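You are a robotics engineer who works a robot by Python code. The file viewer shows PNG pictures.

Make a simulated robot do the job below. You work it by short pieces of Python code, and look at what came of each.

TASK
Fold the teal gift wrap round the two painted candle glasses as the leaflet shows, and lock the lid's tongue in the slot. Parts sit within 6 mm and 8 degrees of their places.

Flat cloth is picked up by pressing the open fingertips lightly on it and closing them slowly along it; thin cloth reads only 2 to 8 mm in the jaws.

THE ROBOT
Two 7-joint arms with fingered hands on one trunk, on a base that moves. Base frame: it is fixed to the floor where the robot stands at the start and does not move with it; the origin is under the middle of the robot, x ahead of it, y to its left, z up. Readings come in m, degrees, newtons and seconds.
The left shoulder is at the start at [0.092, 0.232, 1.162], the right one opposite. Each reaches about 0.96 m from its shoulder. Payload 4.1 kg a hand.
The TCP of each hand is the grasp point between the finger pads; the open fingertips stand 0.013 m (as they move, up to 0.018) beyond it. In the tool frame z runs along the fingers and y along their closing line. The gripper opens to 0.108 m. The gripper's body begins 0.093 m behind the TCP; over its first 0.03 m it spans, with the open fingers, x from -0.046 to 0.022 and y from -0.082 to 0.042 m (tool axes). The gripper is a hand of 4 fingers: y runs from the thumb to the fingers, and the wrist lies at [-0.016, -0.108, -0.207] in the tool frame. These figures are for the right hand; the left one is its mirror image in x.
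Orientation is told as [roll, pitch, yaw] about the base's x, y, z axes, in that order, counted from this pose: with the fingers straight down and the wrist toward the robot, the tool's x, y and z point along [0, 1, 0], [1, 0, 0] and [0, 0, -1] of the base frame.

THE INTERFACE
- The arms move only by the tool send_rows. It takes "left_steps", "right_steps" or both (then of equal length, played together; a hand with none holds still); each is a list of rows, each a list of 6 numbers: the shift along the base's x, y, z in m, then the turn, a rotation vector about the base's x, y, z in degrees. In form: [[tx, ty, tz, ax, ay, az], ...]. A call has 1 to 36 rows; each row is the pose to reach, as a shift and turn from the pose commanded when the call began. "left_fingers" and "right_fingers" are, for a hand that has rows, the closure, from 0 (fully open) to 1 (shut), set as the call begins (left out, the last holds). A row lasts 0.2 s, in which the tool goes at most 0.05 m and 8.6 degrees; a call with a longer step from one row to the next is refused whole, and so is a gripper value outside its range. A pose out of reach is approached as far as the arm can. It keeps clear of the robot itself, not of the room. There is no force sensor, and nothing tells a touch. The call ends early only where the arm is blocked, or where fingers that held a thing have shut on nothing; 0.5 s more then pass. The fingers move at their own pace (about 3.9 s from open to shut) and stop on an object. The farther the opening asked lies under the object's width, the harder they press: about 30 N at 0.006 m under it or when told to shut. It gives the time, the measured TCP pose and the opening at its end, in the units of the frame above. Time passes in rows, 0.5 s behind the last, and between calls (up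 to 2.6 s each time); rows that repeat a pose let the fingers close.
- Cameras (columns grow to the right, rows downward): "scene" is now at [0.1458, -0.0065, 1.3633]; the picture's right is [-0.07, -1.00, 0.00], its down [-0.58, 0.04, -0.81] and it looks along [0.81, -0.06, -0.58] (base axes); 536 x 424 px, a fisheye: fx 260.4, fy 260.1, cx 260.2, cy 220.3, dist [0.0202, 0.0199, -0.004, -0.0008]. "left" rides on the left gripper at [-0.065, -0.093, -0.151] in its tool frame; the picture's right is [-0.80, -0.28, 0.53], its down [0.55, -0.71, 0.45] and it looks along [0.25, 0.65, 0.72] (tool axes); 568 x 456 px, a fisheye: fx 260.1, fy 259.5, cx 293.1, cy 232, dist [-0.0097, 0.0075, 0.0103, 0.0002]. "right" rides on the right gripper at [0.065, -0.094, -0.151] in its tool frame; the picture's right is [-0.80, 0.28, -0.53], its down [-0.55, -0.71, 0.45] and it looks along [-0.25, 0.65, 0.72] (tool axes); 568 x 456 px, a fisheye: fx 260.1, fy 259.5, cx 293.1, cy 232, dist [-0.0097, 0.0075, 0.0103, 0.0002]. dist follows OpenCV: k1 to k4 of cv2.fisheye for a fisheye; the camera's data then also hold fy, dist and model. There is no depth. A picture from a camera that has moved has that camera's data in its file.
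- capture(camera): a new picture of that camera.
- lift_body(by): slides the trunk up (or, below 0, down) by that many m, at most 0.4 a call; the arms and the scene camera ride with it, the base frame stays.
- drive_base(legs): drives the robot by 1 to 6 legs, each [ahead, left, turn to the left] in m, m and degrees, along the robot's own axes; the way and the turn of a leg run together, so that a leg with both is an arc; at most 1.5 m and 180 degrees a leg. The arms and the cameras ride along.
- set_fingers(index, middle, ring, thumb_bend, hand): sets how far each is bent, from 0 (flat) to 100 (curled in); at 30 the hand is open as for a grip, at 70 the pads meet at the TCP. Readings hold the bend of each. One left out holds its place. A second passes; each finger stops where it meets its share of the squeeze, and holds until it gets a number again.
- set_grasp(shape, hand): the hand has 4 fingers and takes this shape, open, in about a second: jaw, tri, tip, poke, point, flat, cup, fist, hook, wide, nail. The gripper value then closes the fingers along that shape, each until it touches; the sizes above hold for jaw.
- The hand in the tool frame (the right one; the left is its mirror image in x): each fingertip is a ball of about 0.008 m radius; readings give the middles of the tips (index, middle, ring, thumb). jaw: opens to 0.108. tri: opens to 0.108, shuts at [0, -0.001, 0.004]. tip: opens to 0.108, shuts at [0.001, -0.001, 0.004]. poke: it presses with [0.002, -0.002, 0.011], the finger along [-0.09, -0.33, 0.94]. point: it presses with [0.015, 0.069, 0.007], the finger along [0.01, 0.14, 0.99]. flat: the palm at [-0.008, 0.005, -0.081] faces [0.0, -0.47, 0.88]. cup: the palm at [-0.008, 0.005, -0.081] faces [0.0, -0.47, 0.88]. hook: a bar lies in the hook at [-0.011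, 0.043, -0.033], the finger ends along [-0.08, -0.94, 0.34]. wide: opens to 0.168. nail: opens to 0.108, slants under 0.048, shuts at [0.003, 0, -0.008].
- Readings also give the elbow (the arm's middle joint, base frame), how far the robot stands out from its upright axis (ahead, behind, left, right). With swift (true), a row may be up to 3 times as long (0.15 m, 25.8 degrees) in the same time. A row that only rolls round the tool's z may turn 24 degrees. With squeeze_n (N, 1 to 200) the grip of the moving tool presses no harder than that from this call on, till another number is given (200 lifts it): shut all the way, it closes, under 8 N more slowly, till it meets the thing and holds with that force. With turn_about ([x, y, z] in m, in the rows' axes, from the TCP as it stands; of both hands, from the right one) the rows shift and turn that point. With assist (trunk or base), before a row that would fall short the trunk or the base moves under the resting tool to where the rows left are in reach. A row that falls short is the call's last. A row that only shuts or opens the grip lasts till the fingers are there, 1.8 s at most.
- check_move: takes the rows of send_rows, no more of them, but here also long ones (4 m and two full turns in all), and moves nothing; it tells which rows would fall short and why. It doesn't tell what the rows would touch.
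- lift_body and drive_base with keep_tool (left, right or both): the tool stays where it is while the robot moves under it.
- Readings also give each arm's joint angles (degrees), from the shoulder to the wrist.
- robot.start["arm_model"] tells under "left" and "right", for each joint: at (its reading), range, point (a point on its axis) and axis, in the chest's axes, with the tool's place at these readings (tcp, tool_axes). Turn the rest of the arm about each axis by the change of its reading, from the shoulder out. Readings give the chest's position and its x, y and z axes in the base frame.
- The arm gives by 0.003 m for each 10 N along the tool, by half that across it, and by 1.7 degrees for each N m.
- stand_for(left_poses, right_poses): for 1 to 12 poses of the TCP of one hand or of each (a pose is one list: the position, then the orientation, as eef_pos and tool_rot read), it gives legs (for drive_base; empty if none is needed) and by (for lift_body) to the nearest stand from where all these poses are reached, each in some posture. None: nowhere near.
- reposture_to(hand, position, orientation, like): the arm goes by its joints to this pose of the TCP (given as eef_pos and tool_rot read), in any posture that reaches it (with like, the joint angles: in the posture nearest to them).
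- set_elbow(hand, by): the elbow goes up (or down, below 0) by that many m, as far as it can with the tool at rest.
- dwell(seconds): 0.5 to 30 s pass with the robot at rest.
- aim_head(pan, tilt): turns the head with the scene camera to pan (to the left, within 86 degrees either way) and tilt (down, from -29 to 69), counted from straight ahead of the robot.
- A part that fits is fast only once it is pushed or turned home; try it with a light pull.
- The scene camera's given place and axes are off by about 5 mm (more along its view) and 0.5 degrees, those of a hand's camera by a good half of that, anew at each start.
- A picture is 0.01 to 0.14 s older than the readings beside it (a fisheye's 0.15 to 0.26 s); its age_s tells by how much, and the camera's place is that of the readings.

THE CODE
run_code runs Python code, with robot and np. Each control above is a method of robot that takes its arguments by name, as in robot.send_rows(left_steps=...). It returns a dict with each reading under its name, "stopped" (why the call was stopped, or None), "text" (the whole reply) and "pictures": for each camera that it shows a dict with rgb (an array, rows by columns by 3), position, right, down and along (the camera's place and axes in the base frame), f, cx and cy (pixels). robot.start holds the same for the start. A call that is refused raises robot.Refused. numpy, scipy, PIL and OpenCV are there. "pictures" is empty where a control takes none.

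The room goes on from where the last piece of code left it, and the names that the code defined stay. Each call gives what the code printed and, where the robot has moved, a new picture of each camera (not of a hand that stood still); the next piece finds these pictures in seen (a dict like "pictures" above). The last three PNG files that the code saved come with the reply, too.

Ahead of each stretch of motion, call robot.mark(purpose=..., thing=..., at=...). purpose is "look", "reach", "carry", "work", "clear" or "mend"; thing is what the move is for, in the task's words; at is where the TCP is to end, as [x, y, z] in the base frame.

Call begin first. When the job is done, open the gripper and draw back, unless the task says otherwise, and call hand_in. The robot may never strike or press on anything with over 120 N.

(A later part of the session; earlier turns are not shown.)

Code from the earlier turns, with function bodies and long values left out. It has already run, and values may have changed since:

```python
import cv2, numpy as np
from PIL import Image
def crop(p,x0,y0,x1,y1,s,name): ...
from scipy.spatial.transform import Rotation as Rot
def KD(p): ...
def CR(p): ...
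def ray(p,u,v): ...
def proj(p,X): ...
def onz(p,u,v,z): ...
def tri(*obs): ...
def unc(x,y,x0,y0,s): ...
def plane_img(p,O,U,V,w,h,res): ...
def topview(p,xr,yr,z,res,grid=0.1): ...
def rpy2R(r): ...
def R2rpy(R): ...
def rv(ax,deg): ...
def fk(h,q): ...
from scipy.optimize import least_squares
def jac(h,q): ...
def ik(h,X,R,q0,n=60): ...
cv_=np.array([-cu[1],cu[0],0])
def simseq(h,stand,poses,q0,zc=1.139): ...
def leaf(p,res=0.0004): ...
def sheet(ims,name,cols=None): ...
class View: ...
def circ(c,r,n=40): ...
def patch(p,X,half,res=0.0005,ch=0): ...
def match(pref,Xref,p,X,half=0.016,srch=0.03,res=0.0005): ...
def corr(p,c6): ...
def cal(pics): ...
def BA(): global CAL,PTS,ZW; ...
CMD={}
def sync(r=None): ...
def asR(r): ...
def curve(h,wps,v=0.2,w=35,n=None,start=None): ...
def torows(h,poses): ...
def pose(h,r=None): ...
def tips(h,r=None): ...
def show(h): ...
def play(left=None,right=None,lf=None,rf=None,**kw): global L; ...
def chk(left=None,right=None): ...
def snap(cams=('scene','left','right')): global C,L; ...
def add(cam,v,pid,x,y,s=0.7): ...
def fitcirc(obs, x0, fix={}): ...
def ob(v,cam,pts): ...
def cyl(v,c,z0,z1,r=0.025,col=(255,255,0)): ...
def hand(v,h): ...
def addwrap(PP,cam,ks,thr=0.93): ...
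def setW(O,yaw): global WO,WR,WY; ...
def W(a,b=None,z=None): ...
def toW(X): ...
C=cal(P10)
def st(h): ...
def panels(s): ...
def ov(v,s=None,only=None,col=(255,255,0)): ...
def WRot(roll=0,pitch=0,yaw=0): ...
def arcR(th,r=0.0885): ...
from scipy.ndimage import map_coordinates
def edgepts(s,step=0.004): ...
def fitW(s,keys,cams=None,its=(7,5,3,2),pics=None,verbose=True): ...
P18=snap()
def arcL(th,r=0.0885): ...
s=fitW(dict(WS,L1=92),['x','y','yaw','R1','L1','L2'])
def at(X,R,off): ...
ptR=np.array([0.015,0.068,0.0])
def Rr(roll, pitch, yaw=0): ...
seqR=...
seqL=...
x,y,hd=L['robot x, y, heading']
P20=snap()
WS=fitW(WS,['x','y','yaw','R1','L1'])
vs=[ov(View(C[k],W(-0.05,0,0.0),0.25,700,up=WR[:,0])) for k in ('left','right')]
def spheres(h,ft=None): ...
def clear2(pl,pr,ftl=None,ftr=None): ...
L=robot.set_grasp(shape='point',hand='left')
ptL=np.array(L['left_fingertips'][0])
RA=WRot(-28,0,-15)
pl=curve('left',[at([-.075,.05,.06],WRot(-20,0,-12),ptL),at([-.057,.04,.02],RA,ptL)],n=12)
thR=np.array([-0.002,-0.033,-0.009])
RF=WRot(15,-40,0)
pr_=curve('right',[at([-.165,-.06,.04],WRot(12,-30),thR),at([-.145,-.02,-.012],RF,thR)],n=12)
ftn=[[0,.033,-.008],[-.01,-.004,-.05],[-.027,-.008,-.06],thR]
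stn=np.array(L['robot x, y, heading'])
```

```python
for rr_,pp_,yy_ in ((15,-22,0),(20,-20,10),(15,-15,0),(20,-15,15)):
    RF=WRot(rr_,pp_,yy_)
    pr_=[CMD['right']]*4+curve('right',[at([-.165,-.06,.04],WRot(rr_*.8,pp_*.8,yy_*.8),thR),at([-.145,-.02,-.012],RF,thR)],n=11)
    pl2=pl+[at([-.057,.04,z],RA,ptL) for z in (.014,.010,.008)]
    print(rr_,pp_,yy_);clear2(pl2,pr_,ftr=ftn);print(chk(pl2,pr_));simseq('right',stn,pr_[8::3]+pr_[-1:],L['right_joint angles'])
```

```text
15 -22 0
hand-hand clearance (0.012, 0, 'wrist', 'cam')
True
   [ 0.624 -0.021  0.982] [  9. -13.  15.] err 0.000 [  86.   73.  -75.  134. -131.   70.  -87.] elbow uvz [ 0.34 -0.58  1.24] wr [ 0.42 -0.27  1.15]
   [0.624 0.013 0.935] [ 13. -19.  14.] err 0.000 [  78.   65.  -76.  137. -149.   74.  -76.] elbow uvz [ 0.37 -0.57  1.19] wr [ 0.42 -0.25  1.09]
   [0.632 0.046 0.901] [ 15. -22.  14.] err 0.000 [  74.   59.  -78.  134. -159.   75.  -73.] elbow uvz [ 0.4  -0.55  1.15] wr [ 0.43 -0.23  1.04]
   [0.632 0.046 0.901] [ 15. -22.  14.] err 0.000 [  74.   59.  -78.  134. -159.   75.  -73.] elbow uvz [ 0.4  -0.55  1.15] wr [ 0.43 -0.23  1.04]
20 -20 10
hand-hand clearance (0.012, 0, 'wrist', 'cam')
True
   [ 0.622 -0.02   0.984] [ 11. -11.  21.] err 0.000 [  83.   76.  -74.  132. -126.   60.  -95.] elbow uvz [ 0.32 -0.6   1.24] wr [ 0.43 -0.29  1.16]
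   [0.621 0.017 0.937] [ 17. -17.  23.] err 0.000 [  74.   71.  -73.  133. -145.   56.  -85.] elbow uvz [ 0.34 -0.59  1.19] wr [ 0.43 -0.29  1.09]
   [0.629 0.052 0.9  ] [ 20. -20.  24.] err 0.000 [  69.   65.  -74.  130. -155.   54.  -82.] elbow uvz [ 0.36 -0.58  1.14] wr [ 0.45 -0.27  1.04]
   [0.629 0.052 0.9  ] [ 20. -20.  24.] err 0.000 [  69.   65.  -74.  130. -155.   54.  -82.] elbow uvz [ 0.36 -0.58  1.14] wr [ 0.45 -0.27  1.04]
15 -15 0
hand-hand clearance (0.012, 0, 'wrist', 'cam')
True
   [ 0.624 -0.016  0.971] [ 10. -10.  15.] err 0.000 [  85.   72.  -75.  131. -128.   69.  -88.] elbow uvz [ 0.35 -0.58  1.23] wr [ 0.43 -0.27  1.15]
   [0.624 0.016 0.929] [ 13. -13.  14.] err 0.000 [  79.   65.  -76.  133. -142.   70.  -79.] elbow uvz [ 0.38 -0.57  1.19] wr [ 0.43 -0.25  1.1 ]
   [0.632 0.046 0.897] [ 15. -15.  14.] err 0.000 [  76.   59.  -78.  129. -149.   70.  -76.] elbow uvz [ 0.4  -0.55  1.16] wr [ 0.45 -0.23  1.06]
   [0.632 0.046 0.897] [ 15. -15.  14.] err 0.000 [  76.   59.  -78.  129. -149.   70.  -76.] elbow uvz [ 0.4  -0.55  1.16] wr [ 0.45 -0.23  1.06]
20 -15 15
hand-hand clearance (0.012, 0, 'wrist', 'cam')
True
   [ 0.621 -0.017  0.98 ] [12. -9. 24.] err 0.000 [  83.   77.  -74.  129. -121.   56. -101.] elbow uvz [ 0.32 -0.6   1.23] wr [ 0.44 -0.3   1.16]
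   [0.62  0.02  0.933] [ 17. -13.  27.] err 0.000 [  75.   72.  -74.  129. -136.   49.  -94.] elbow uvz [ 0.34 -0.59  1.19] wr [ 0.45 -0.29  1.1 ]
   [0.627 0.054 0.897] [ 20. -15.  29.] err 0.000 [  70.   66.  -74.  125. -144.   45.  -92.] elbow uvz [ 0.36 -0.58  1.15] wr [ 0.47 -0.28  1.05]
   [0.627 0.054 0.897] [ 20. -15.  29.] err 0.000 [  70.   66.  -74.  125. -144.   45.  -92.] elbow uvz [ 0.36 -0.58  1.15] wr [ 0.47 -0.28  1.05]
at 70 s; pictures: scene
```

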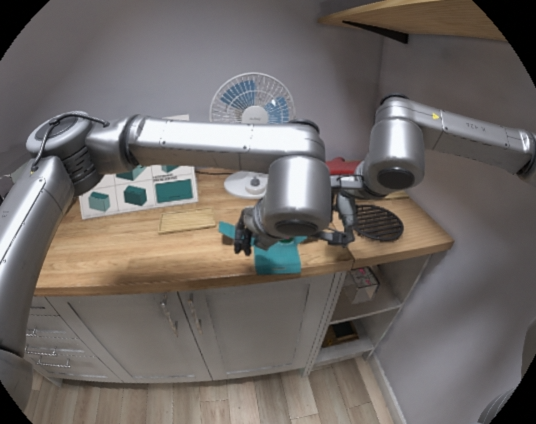

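```python
RF=WRot(15,-20,0)
pr_=[CMD['right']]*4+curve('right',[at([-.16,-.06,.05],WRot(12,-16),thR),at([-.147,-.02,.006],RF,thR)],n=11)
clear2(pl2[1:],pr_[1:],ftr=ftn)
if chk(pl2,pr_):
    play(pl2,pr_,rf=0.56,squeeze_n=10)
    L=robot.set_fingers(index=95,hand='right')
st('left');st('right')
P21=snap();s=fitW(WS,['x','y','yaw'])
def look(X,size,cams=('right','left'),s=None,only=None,n=700,gain=1,name='a.png',hands=('left','right')):
    global vs
    vs=[View(C[k],W(X),size,n,gain=gain) for k in cams]
    for v in vs:
        if s is not None:ov(v,s,only)
        for h in hands:hand(v,h)
    sheet([v.im for v in vs],name,2)
look([-.09,0,.01],.18,s=s,only='F')
```

```text
hand-hand clearance (0.026, 0, 'cam', 'cam')
left t 73.9 [0.6005 0.1279 0.9107] [-28.3, -0.7, -0.4] err mm [-0.6  1.4  2.5] w 0.0002 bend [27.0, 99.0, 100.0, 99.0] q [69.4, 53.0, -66.1, 112.3, -119.5, 49.3, -105.4] elbow v,z 0.38 1.11 stopped None
right t 73.9 [0.6307 0.0453 0.9168] [14.8, -19.9, 13.9] err mm [ 0.7  0.1 -0.8] w 0.0482 bend [59.0, 93.0, 95.0, 31.0] q [75.9, 59.3, -75.3, 133.5, -153.3, 75.8, -74.9] elbow v,z -0.55 1.16 stopped None
left TCP w [-120.7   71.6    1.7] tips w [[-57.9, 41.6, 10.0], [-119.3, 111.7, 49.3], [-118.0, 128.9, 48.2], [-86.5, 67.4, 33.5]] tool [[-0.0148, 0.0686, -0.0002], [0.0116, -0.0081, -0.0606], [0.027, -0.0113, -0.0678], [-0.0108, 0.0347, -0.0297]]
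right TCP w [-113.3  -15.9    8.2] tips w [[-104.1, -12.6, 27.1], [-132.6, -38.5, 51.4], [-138.2, -57.1, 53.3], [-146.0, -19.1, 4.3]] tool [[0.007, 0.015, -0.0133], [-0.0099, -0.0033, -0.0514], [-0.027, -0.0079, -0.0597], [-0.0013, -0.0321, -0.0081]]
{'x': 0.7364, 'y': 0.0873, 'yaw': 13.9} med res 0.44 {'R1': 21, 'R2': 41, 'L1': 22, 'L2': 26, 'F1': 28, 'F2': 69, 'B1': 28, 'B2': 68, 'B3': 10, 'base': 2, 'slot': 15}
at 75 s; pictures: scene, right, left, a.png
```

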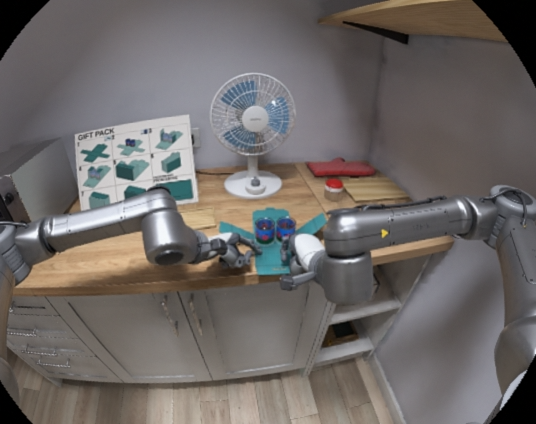

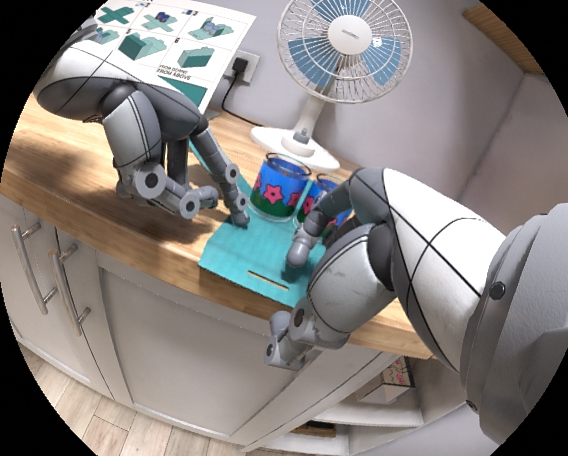

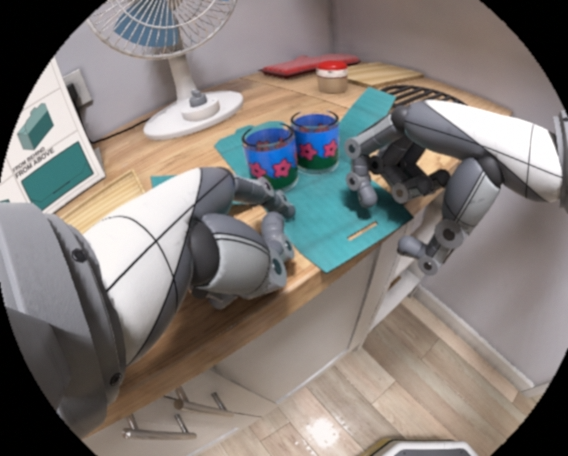

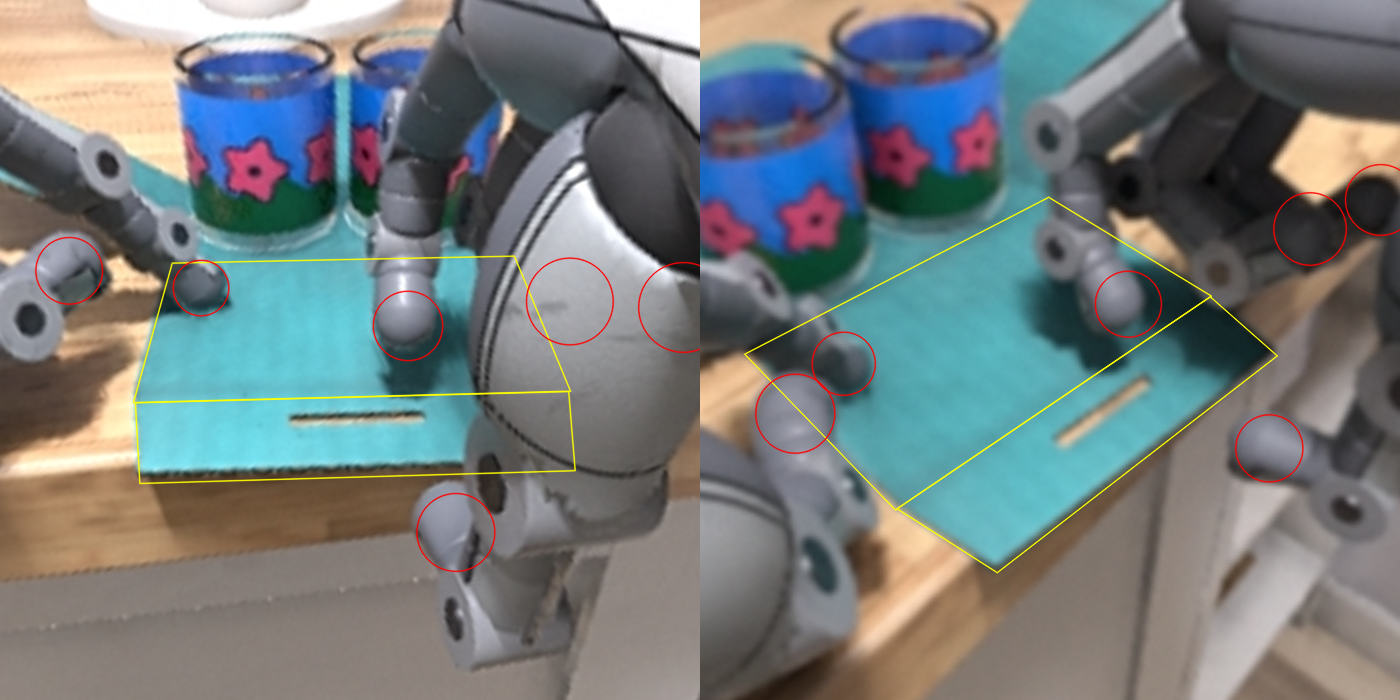

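```python
print(L['right_bend'],L['time_s'])
P21=snap();print(L['right_bend'],L['time_s'],L['right_fingertips'])
s=fitW(WS,['x','y','z','yaw'])
for PP,s0 in ((P20,WS),(P18,dict(WS,x=.7355,y=.1045,yaw=16.6,L1=0,L2=0))):fitW(s0,['x','y','z','yaw'],pics=cal(PP),its=(3,2))
Image.fromarray(leaf(P21['right'])).save('b.png')
```

```text
[73.0, 93.0, 95.0, 27.0] 75.2
[73.0, 93.0, 95.0, 27.0] 75.2 [[0.007, 0.015, -0.0133], [-0.0099, -0.0033, -0.0514], [-0.027, -0.0079, -0.0597], [-0.0013, -0.0321, -0.0081]]
{'x': 0.7354, 'y': 0.0873, 'z': 0.9102, 'yaw': 14.0} med res 0.39 {'R1': 22, 'R2': 41, 'L1': 22, 'L2': 25, 'F1': 29, 'F2': 70, 'B1': 26, 'B2': 74, 'B3': 10, 'slot': 18, 'base': 2}
{'x': 0.7365, 'y': 0.0886, 'z': 0.908, 'yaw': 14.2} med res 0.50 {'base': 2, 'R1': 67, 'L1': 60, 'L2': 42, 'F1': 80, 'F2': 97, 'R2': 33, 'slot': 26, 'B1': 20, 'B2': 68, 'B3': 10}
{'x': 0.7346, 'y': 0.1043, 'z': 0.9088, 'yaw': 16.6} med res 0.36 {'R1': 75, 'R2': 47, 'L1': 87, 'L2': 47, 'F1': 83, 'F2': 55, 'B1': 73, 'B2': 102, 'B3': 15, 'slot': 23, 'base': 1}
at 75 s; pictures: b.png
```

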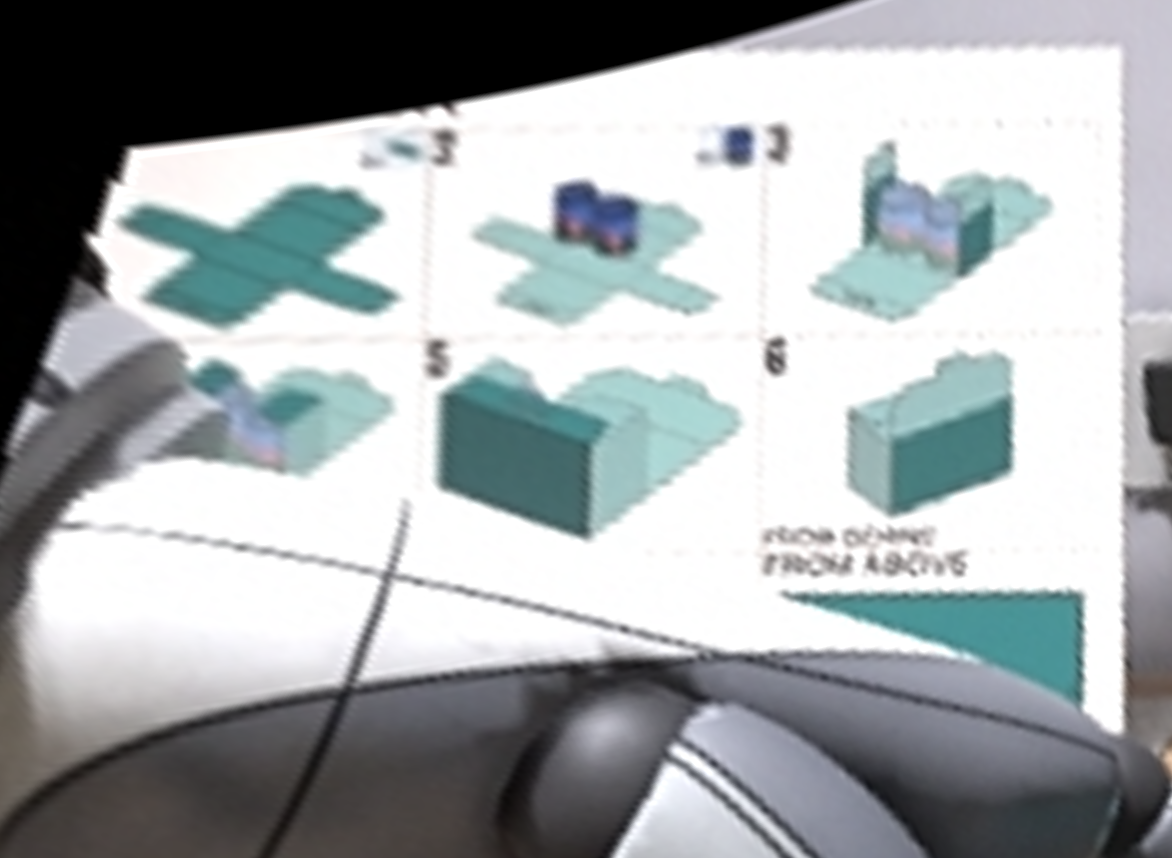

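```python
ZT=0.9100
thR=np.array([-0.0013,-0.0321,-0.0081])
robot.mark(purpose='reach',thing='slotted front flap of the gift wrap',at=list(at([-.126,-.02,-.009],RF,thR)[0]))
play(right=curve('right',[at([-.141,-.02,-.006],RF,thR),at([-.126,-.02,-.008],RF,thR)],v=0.03))
st('right');P22=snap();look([-.1,0,.01],.16)
```

```text
right t 76.9 [0.6502 0.0489 0.9024] [14.8, -19.9, 13.9] err mm [ 0.6 -0.3 -1.5] w 0.0208 bend [85.0, 93.0, 95.0, 25.0] q [75.6, 58.6, -77.1, 129.7, -154.8, 72.3, -75.3] elbow v,z -0.55 1.15 stopped None
right TCP w [-92.7 -17.1  -5.6] tips w [[-109.0, -21.7, 23.4], [-112.0, -39.7, 37.6], [-117.7, -58.3, 39.5], [-125.5, -20.2, -9.5]] tool [[0.0039, -0.0054, -0.0329], [-0.0099, -0.0033, -0.0514], [-0.027, -0.0079, -0.0597], [-0.0013, -0.0321, -0.0081]]
at 77 s; pictures: scene, right, a.png
```

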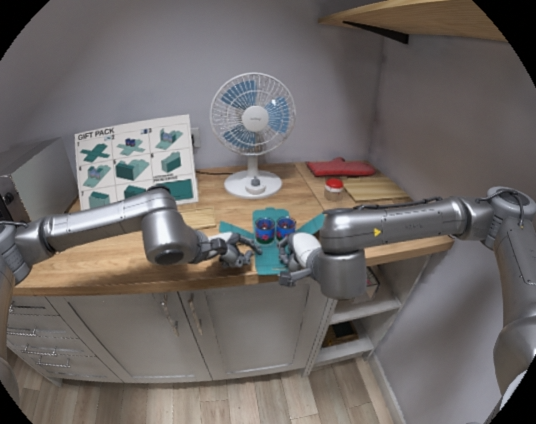

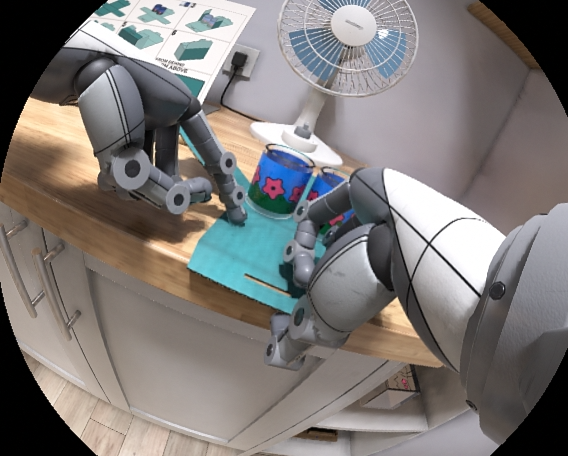

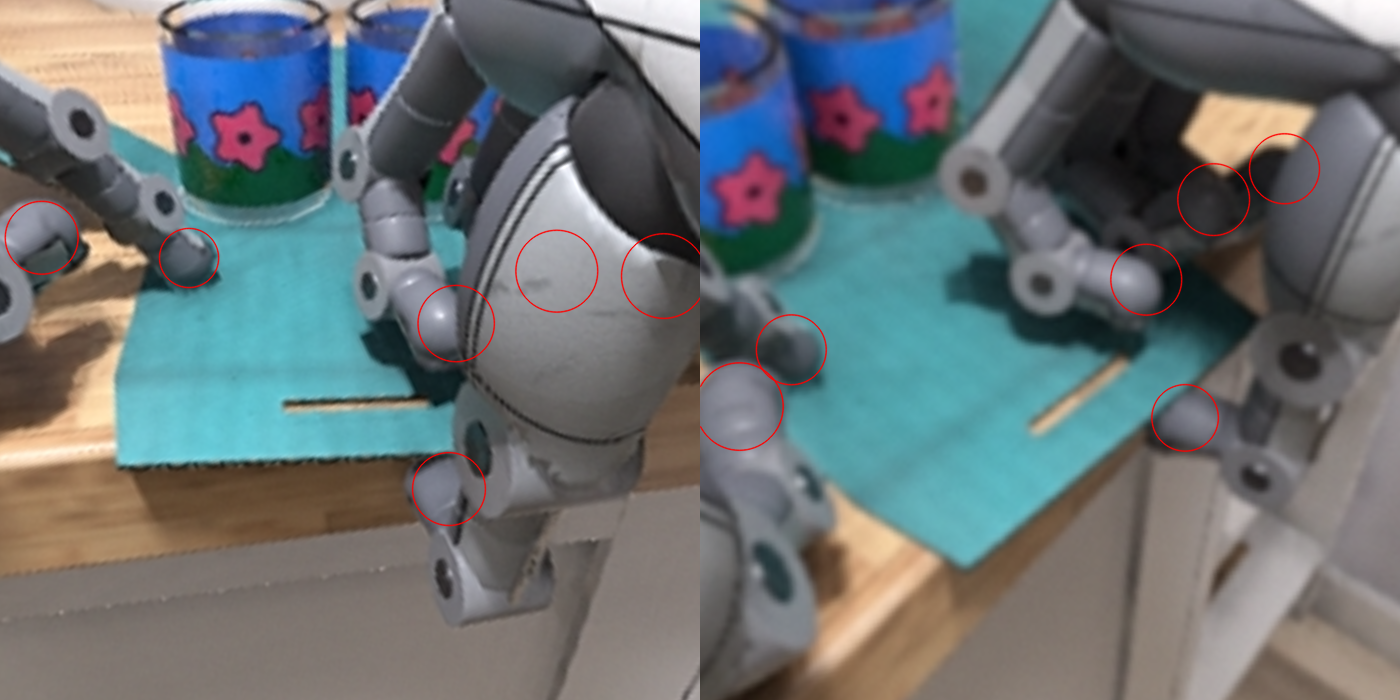

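```python
p,R=CMD['right'];CMD['right']=(p+[0.0006,0,-0.0012],R)
def fpath(th,s=0.0215,o=0.009):
    t=np.radians(th);return at([-0.0982-s*np.cos(t)-o*np.sin(t),-0.024,0.002+s*np.sin(t)-o*np.cos(t)],RF,thR)
ps=[fpath(5,.025),fpath(20,.023)]+[fpath(t) for t in (38,56,74,92)]+[fpath(108,o=.0098),fpath(123,o=.0104),fpath(134,o=.0108),fpath(138,o=.0108)]
robot.mark(purpose='work',thing='slotted front flap of the gift wrap',at=list(ps[-1][0]))
if chk(right=ps):play(right=ps)
st('right');P23=snap();s=fitW(dict(WS,F2=138),['x','y','yaw'],its=(3,2))
look([-.085,0,.01],.16,s=s,only='Fs',hands=())
```

```text
right t 79.4 [0.6847 0.0532 0.9372] [14.8, -20.0, 14.0] err mm [-1.3 -1.1  0.8] w 0.0356 bend [95.0, 93.0, 95.0, 23.0] q [79.1, 60.5, -75.6, 124.1, -148.6, 66.9, -80.0] elbow v,z -0.55 1.18 stopped None
right TCP w [-58.2 -21.4  29.2] tips w [[-88.3, -29.4, 74.3], [-77.6, -44.1, 72.4], [-83.2, -62.7, 74.3], [-94.9, -25.1, 24.7]] tool [[0.0056, -0.0128, -0.053], [-0.0099, -0.0033, -0.0514], [-0.027, -0.0079, -0.0597], [-0.0016, -0.036, -0.009]]
{'x': 0.7326, 'y': 0.0888, 'yaw': 18.9} med res 0.85 {'L1': 11, 'F1': 41, 'F2': 32, 'slot': 5, 'base': 2, 'B1': 1}
at 79 s; pictures: scene, right, a.png
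```

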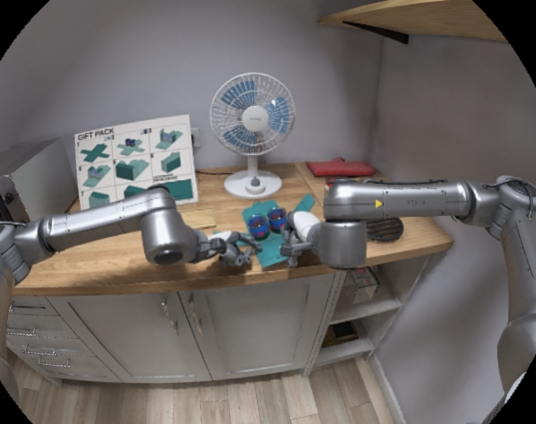

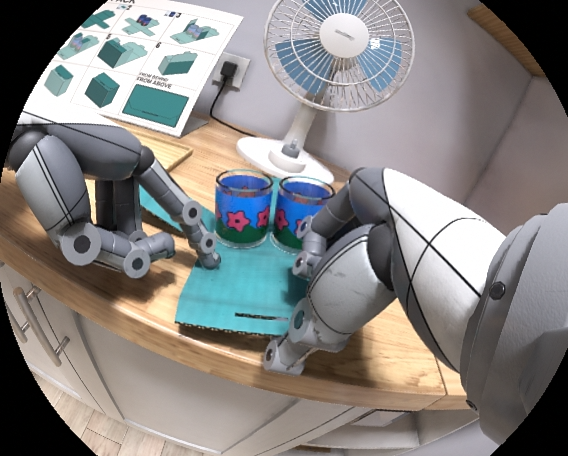

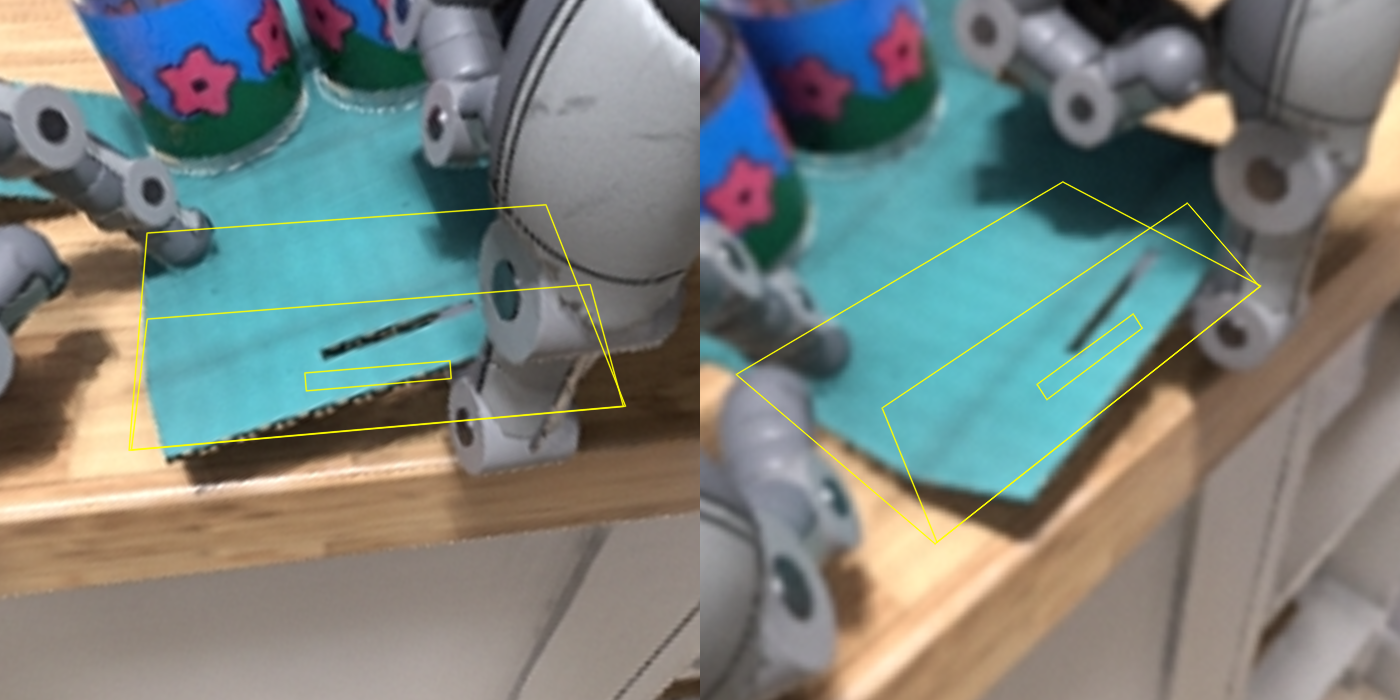

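```python
def search(s,keys,grid,cams=None):
    # coarse search on teal coverage, then edge fit
    import itertools
    cams=cams or list(C);M={}
    for c in cams:
        I=C[c]['rgb'].astype(float);teal=(I[...,0]<0.72*I[...,1])&(abs(I[...,2]-I[...,1])<0.25*I[...,1])&(I[...,1]>22);wood=(I[...,0]>=I[...,1])&(I[...,0]>I[...,2]*1.2)&(I[...,0]>45)
        M[c]=(cv2.GaussianBlur(teal.astype(np.float32),(0,0),1),cv2.GaussianBlur(wood.astype(np.float32),(0,0),1))
    best=(-1e9,None)
    for g in itertools.product(*grid):
        s2=dict(s,**{k:s[k]+d for k,d in zip(keys,g)});A,T,N,K=edgepts(s2,0.008);sc=0
        for c in cams:
            i=proj(C[c],A-N*.004);o=proj(C[c],A+N*.004);f=lambda m,u:map_coordinates(m,[u[:,1],u[:,0]],order=1)
            sc+=(f(M[c][0],i)*f(M[c][1],o)).sum()-f(M[c][1],i).sum()
        if sc>best[0]:best=(sc,s2)
    return best[1]
s=search(dict(WS,F2=35,F1=8),['x','y','yaw'],[np.arange(0,.041,.008),np.arange(0,.041,.008),np.arange(5,26,4)])
s=fitW(s,['x','y','yaw','R1','L1','F1','F2']);print(s)
fitW(s,['x','y','z','yaw','R1','L1','F1','F2'])
look([0,0.0,.01],.36,cams=('right','left','scene'),s=s,hands=('left','right'));st('left')
```

```text
{'x': 0.7422, 'y': 0.0988, 'yaw': 24.8, 'R1': 28.9, 'L1': 14.8, 'F1': -4.9, 'F2': 41.7} med res 0.58 {'L1': 20, 'F1': 53, 'F2': 26, 'slot': 9, 'B1': 9, 'B2': 24, 'base': 4, 'R1': 1}
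{'x': 0.7422031694554098, 'y': 0.0987898729590464, 'yaw': 24.790683871969406, 'R1': 28.852111241362277, 'R2': -3.548203901524221, 'L1': 14.822694485985776, 'L2': -9.304152067295576, 'F1': -4.891856985420338, 'F2': 41.65663979388199, 'B1': 0, 'B2': 0, 'B3': 0}
{'x': 0.7326, 'y': 0.0947, 'z': 0.9203, 'yaw': 25.8, 'R1': 33.3, 'L1': 14.8, 'F1': -10.8, 'F2': 65.4} med res 0.56 {'L1': 19, 'F1': 62, 'F2': 24, 'slot': 10, 'B1': 11, 'B2': 32, 'B3': 1, 'base': 4, 'R1': 1}
left TCP w [-119.1   70.7    4.4] tips w [[-54.4, 41.0, 14.8], [-118.5, 110.9, 51.8], [-117.3, 128.2, 50.7], [-85.3, 66.7, 36.7]] tool [[-0.0147, 0.0704, -0.0013], [0.0116, -0.0081, -0.0606], [0.027, -0.0113, -0.0678], [-0.0108, 0.0347, -0.0297]]
at 79 s; pictures: a.png
```

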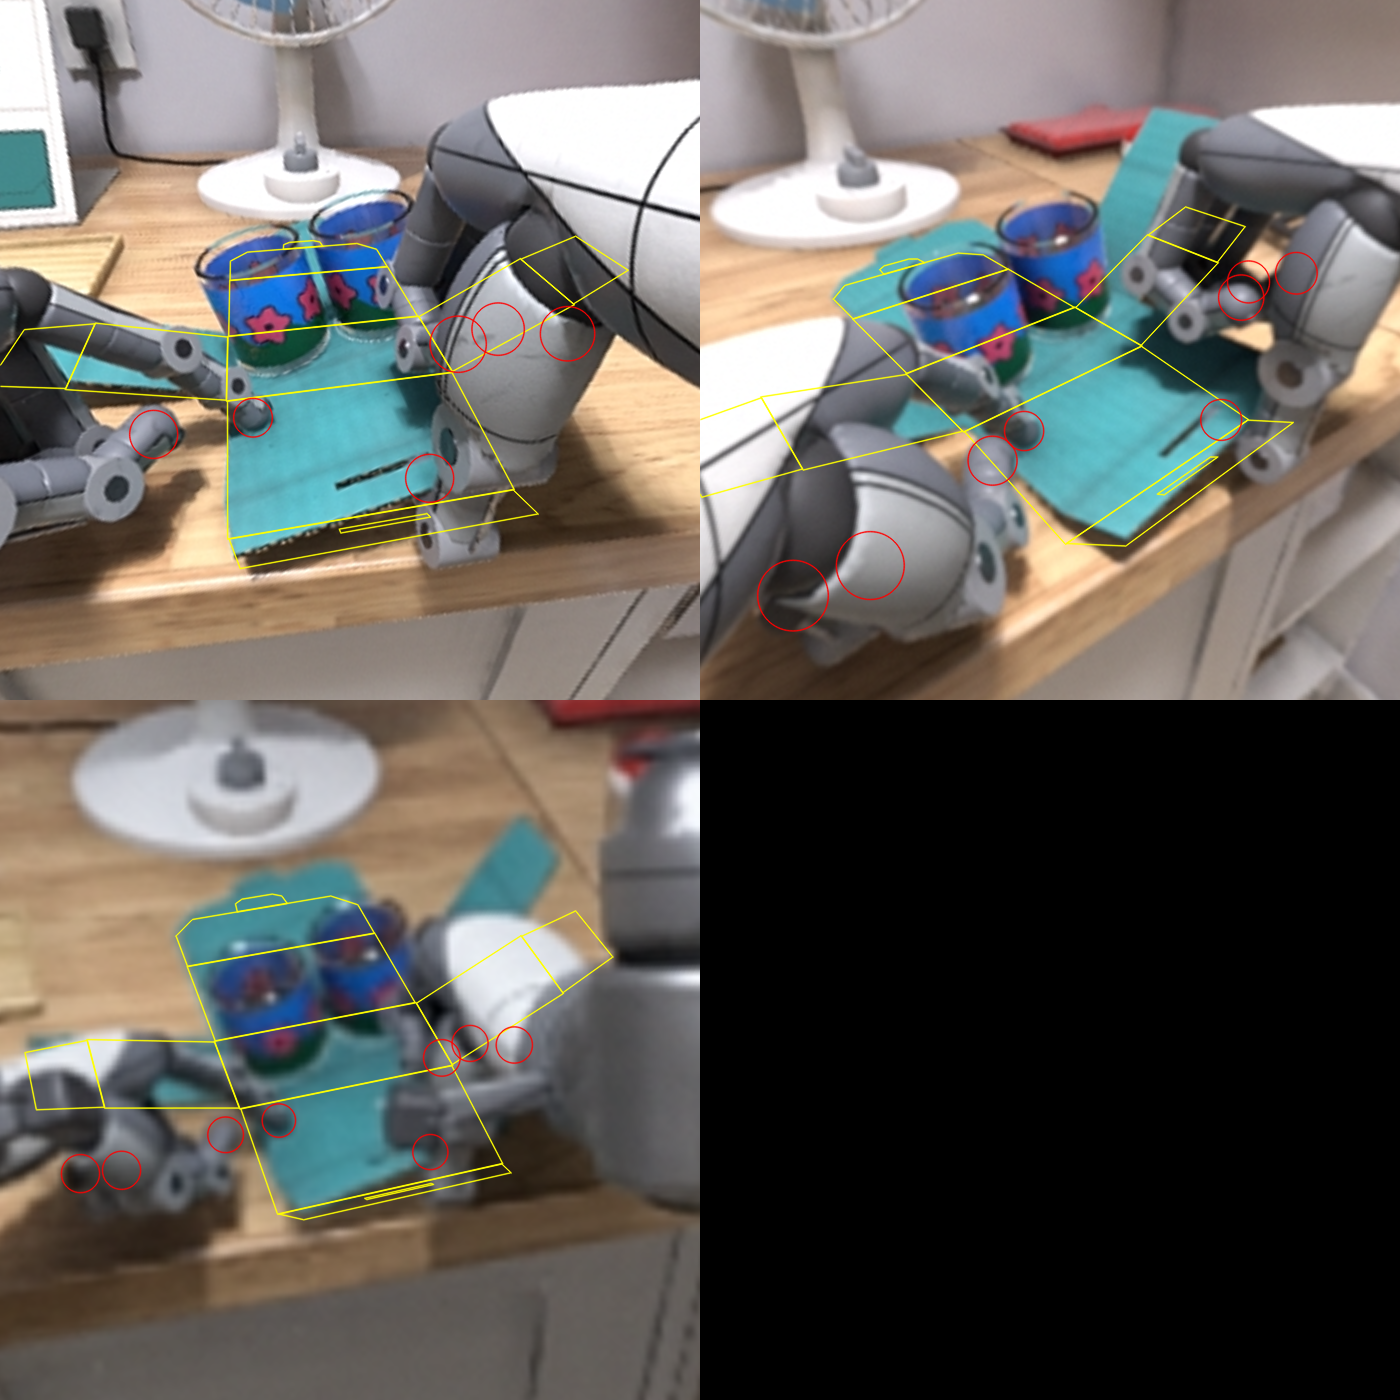

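```python
_pan=panels
def panels(s):
    out=_pan(s)
    if s.get('roll',0) or s.get('pitch',0):
        O=np.array([s['x'],s['y'],s.get('z',ZT)]);Rz=rv([0,0,1],s['yaw']);Q=Rz@Rot.from_euler('xy',[s.get('roll',0),s.get('pitch',0)],degrees=True).as_matrix()@Rz.T
        out={k:O+(v-O)@Q.T for k,v in out.items()}
    return out
print({k:np.round(toW(v)*1000) .tolist() for k,v in panels(WS).items()})
def fitP(s,keys,cor):
    sc=np.array([0.001 if k in 'xyz' else 1. for k in keys]);x0=np.array([s.get(k,ZT if k=='z' else 0) for k in keys],float)/sc
    def f(x):
        pn=panels(dict(s,**dict(zip(keys,x*sc))))
        return np.concatenate([(v.px(pn[k][list(np.atleast_1d(i))].mean(0))-xy)*v.res*1000 for v,k,i,xy in cor]+[(x-x0)*0.02])
    r=least_squares(f,x0,loss='soft_l1');s=dict(s,**dict(zip(keys,map(float,r.x*sc))));print({k:round(s[k],4) for k in keys},np.round(r.fun[:2*len(cor)],1));return s
s=fitP(dict(WS,yaw=28,x=.755,y=.11),['x','y','z','yaw','roll','pitch','F1','F2'],[(vs[0],'F2',2,(233,553)),(vs[0],'slot',(2,3),(337,486)),(vs[1],'F2',2,(422,536)),(vs[1],'F2',3,(352,519)),(vs[1],'slot',(2,3),(462,454)),(vs[1],'base',2,(420,301)),(vs[2],'R2',1,(521,118)),(vs[2],'R2',2,(560,155)),(vs[2],'B2',1,(176,220)),(vs[2],'F2',2,(298,512))])
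s=fitW(s,['x','y','z','yaw','roll','pitch','F1','F2','L1','B1'],its=(4,3,2))
look([0,0.0,.01],.36,cams=('right','left','scene'),s=s,hands=())
print(np.round(toW(panels(s)['base'])*1000),np.round(toW(panels(s)['F2'])*1000))
```

```text
{'base': [[28.0, 56.0, 2.0], [28.0, -56.0, 2.0], [-28.0, -56.0, 2.0], [-28.0, 56.0, 2.0]], 'R1': [[28.0, -56.0, 2.0], [27.0, -106.0, 48.0], [-28.0, -106.0, 48.0], [-27.0, -56.0, 2.0]], 'R2': [[27.0, -106.0, 48.0], [23.0, -130.0, 68.0], [-23.0, -130.0, 68.0], [-27.0, -106.0, 48.0]], 'L1': [[-28.0, 56.0, 2.0], [-27.0, 114.0, 37.0], [27.0, 114.0, 37.0], [27.0, 57.0, 2.0]], 'L2': [[-27.0, 114.0, 37.0], [-23.0, 143.0, 49.0], [22.0, 143.0, 49.0], [27.0, 114.0, 37.0]], 'F1': [[-28.0, -56.0, 2.0], [-98.0, -56.0, 2.0], [-98.0, 56.0, 2.0], [-28.0, 56.0, 2.0]], 'F2': [[-98.0, -55.0, 2.0], [-126.0, -49.0, 2.0], [-126.0, 49.0, 2.0], [-98.0, 56.0, 2.0]], 'slot': [[-108.0, -16.0, 2.0], [-112.0, -16.0, 2.0], [-112.0, 16.0, 2.0], [-108.0, 16.0, 2.0]], 'B1': [[28.0, 56.0, 2.0], [99.0, 56.0, 2.0], [99.0, -56.0, 2.0], [28.0, -56.0, 2.0]], 'B2': [[99.0, 56.0, 2.0], [131.0, 56.0, 2.0], [145.0, 43.0, 2.0], [145.0, -43.0, 2.0], [131.0, -56.0, 2.0], [99.0, -56.0, 2.0]], 'B3': [[145.0, 15.0, 2.0], [154.0, 14.0, 2.0], [158.0, 9.0, 2.0], [158.0, -9.0, 2.0], [154.0, -15.0, 2.0], [145.0, -15.0, 2.0]]}
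{'x': 0.7485, 'y': 0.1019, 'z': 0.9233, 'yaw': 25.7148, 'roll': -13.6711, 'pitch': -2.1632, 'F1': 7.73, 'F2': 10.9637} [ 0.5  0.9 -2.1  0.9 -1.8 -0.5  2.1 -5.1 -4.7  0.6  7.1 -0.6  0.6 -3.7 -0.   1.4 -2.4  1.3  0.6 -1. ]
{'x': 0.7451, 'y': 0.1005, 'z': 0.9219, 'yaw': 25.6, 'roll': -13.8, 'pitch': -1.6, 'F1': 8.0, 'F2': 13.7, 'L1': 28.5, 'B1': -1.3} med res 0.38 {'R1': 14, 'R2': 37, 'L1': 20, 'F1': 38, 'F2': 55, 'B1': 12, 'B2': 72, 'B3': 9, 'base': 1}
[[ 29.  69.   1.]
 [ 50. -39.  28.]
 [ -5. -50.  27.]
 [-26.  58.  -0.]] [[ -74.  -60.   34.]
 [-102.  -57.   42.]
 [-120.   37.   18.]
 [ -95.   45.    7.]]
at 79 s; pictures: a.png
```

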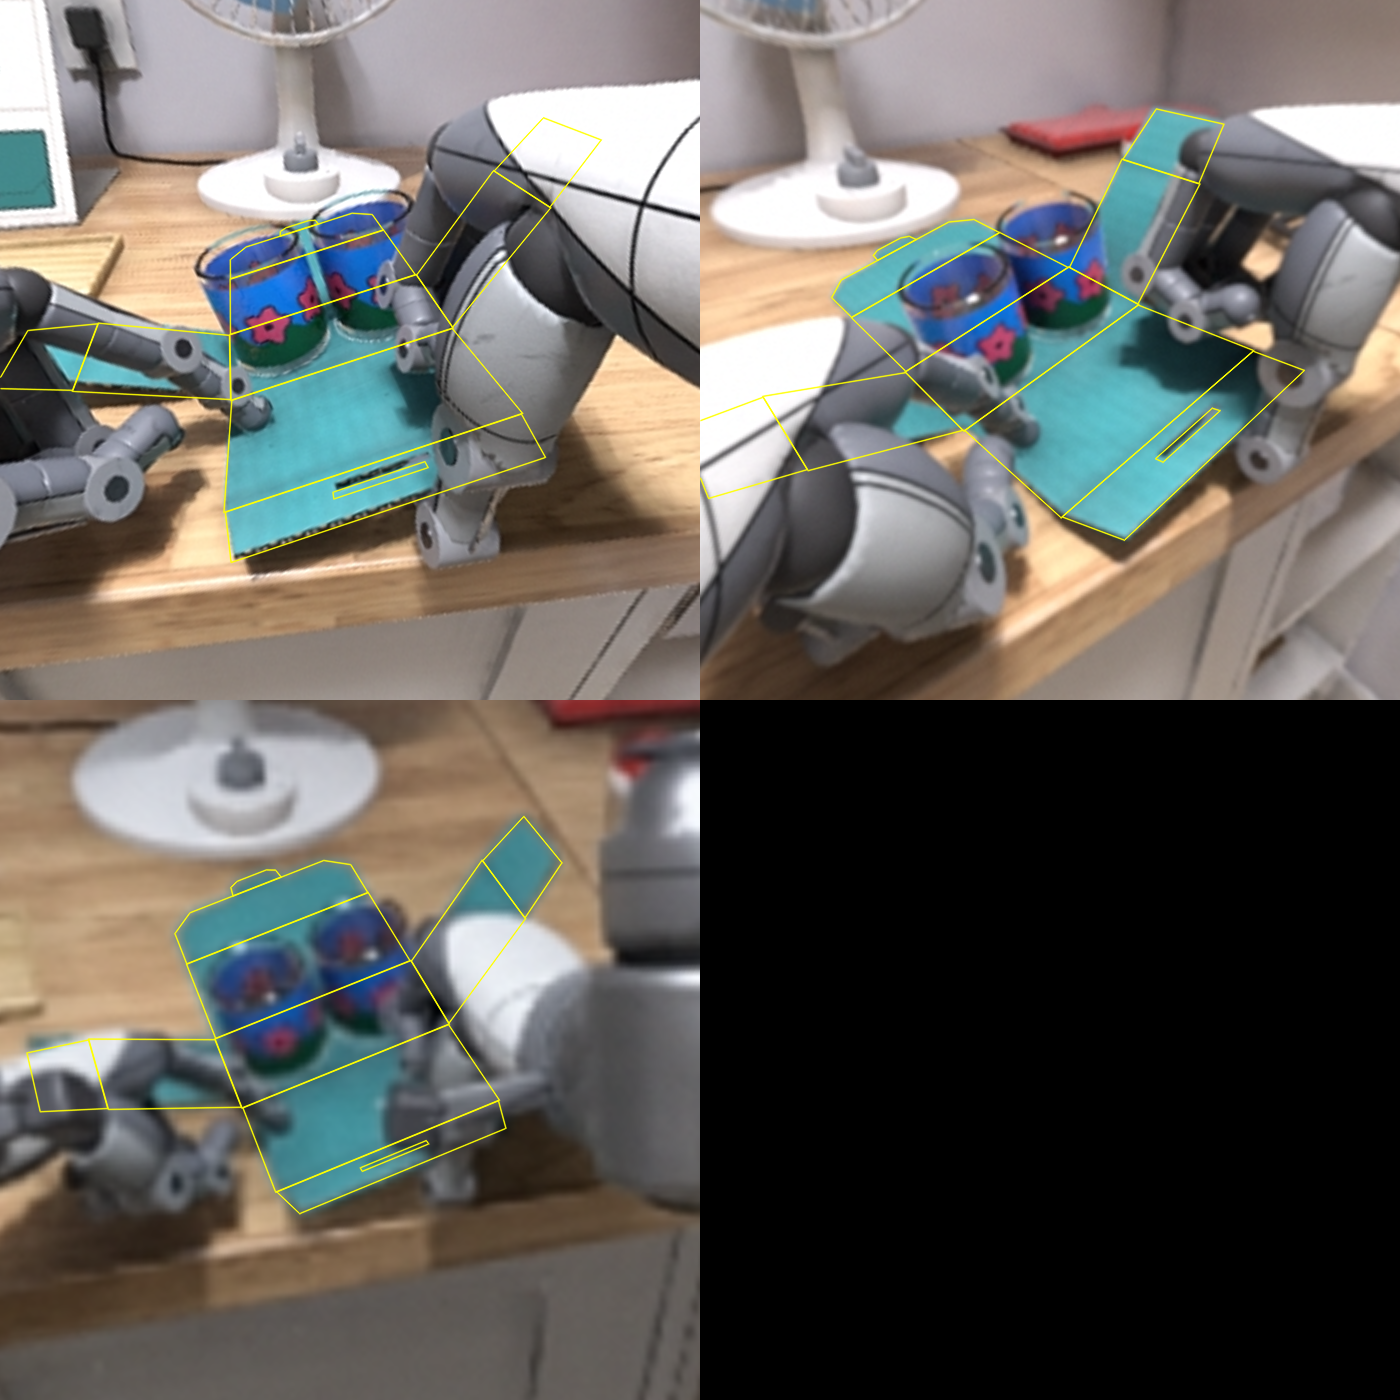

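```python
thR=np.array(L['right_fingertips'][3])
ps=curve('right',[at([-.111,-.026,.014],RF,thR),at([-.122,-.026,.005],RF,thR),at([-.128,-.026,-.008],RF,thR)],v=0.03)
robot.mark(purpose='mend',thing='gift wrap, tilted by the thumb',at=list(ps[-1][0]))
if chk(right=ps):play(right=ps)
P24=snap();st('left');st('right')
s=search(dict(WS),['x','y','yaw'],[np.arange(-.012,.021,.006),np.arange(-.012,.021,.006),np.arange(-9,13,3)])
s=fitW(s,['x','y','yaw','R1','L1','F2'])
look([0,0.0,.01],.36,cams=('right','left','scene'),s=s,hands=())
```

```text
right t 82.0 [0.6512 0.0434 0.911 ] [14.6, -19.8, 14.0] err mm [-1.6 -1.   6.5] w 0.0265 bend [95.0, 93.0, 95.0, 48.0] q [75.8, 60.2, -76.0, 129.7, -153.2, 71.2, -76.6] elbow v,z -0.55 1.16 stopped None
left TCP w [-120.4   72.1    4.4] tips w [[-61.0, 43.3, 12.1], [-119.7, 112.3, 52.0], [-118.6, 129.5, 50.9], [-86.5, 68.2, 36.6]] tool [[-0.0144, 0.0649, 0.001], [0.0116, -0.0081, -0.0606], [0.027, -0.0113, -0.0678], [-0.0108, 0.0347, -0.0297]]
right TCP w [-93.1 -22.7   3. ] tips w [[-123.0, -30.5, 48.2], [-112.3, -45.2, 46.3], [-118.0, -63.8, 48.3], [-117.4, -26.3, 6.3]] tool [[0.0056, -0.0128, -0.053], [-0.0099, -0.0033, -0.0514], [-0.027, -0.0079, -0.0597], [-0.0007, -0.0217, -0.0119]]
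{'x': 0.7403, 'y': 0.0912, 'yaw': 17.3, 'R1': 57.7, 'L1': 20.7, 'F2': 3.5} med res 0.68 {'R1': 36, 'R2': 25, 'L1': 27, 'L2': 13, 'F1': 24, 'F2': 45, 'B1': 15, 'B2': 50, 'B3': 5, 'base': 2}
at 82 s; pictures: scene, right, left, a.png
```

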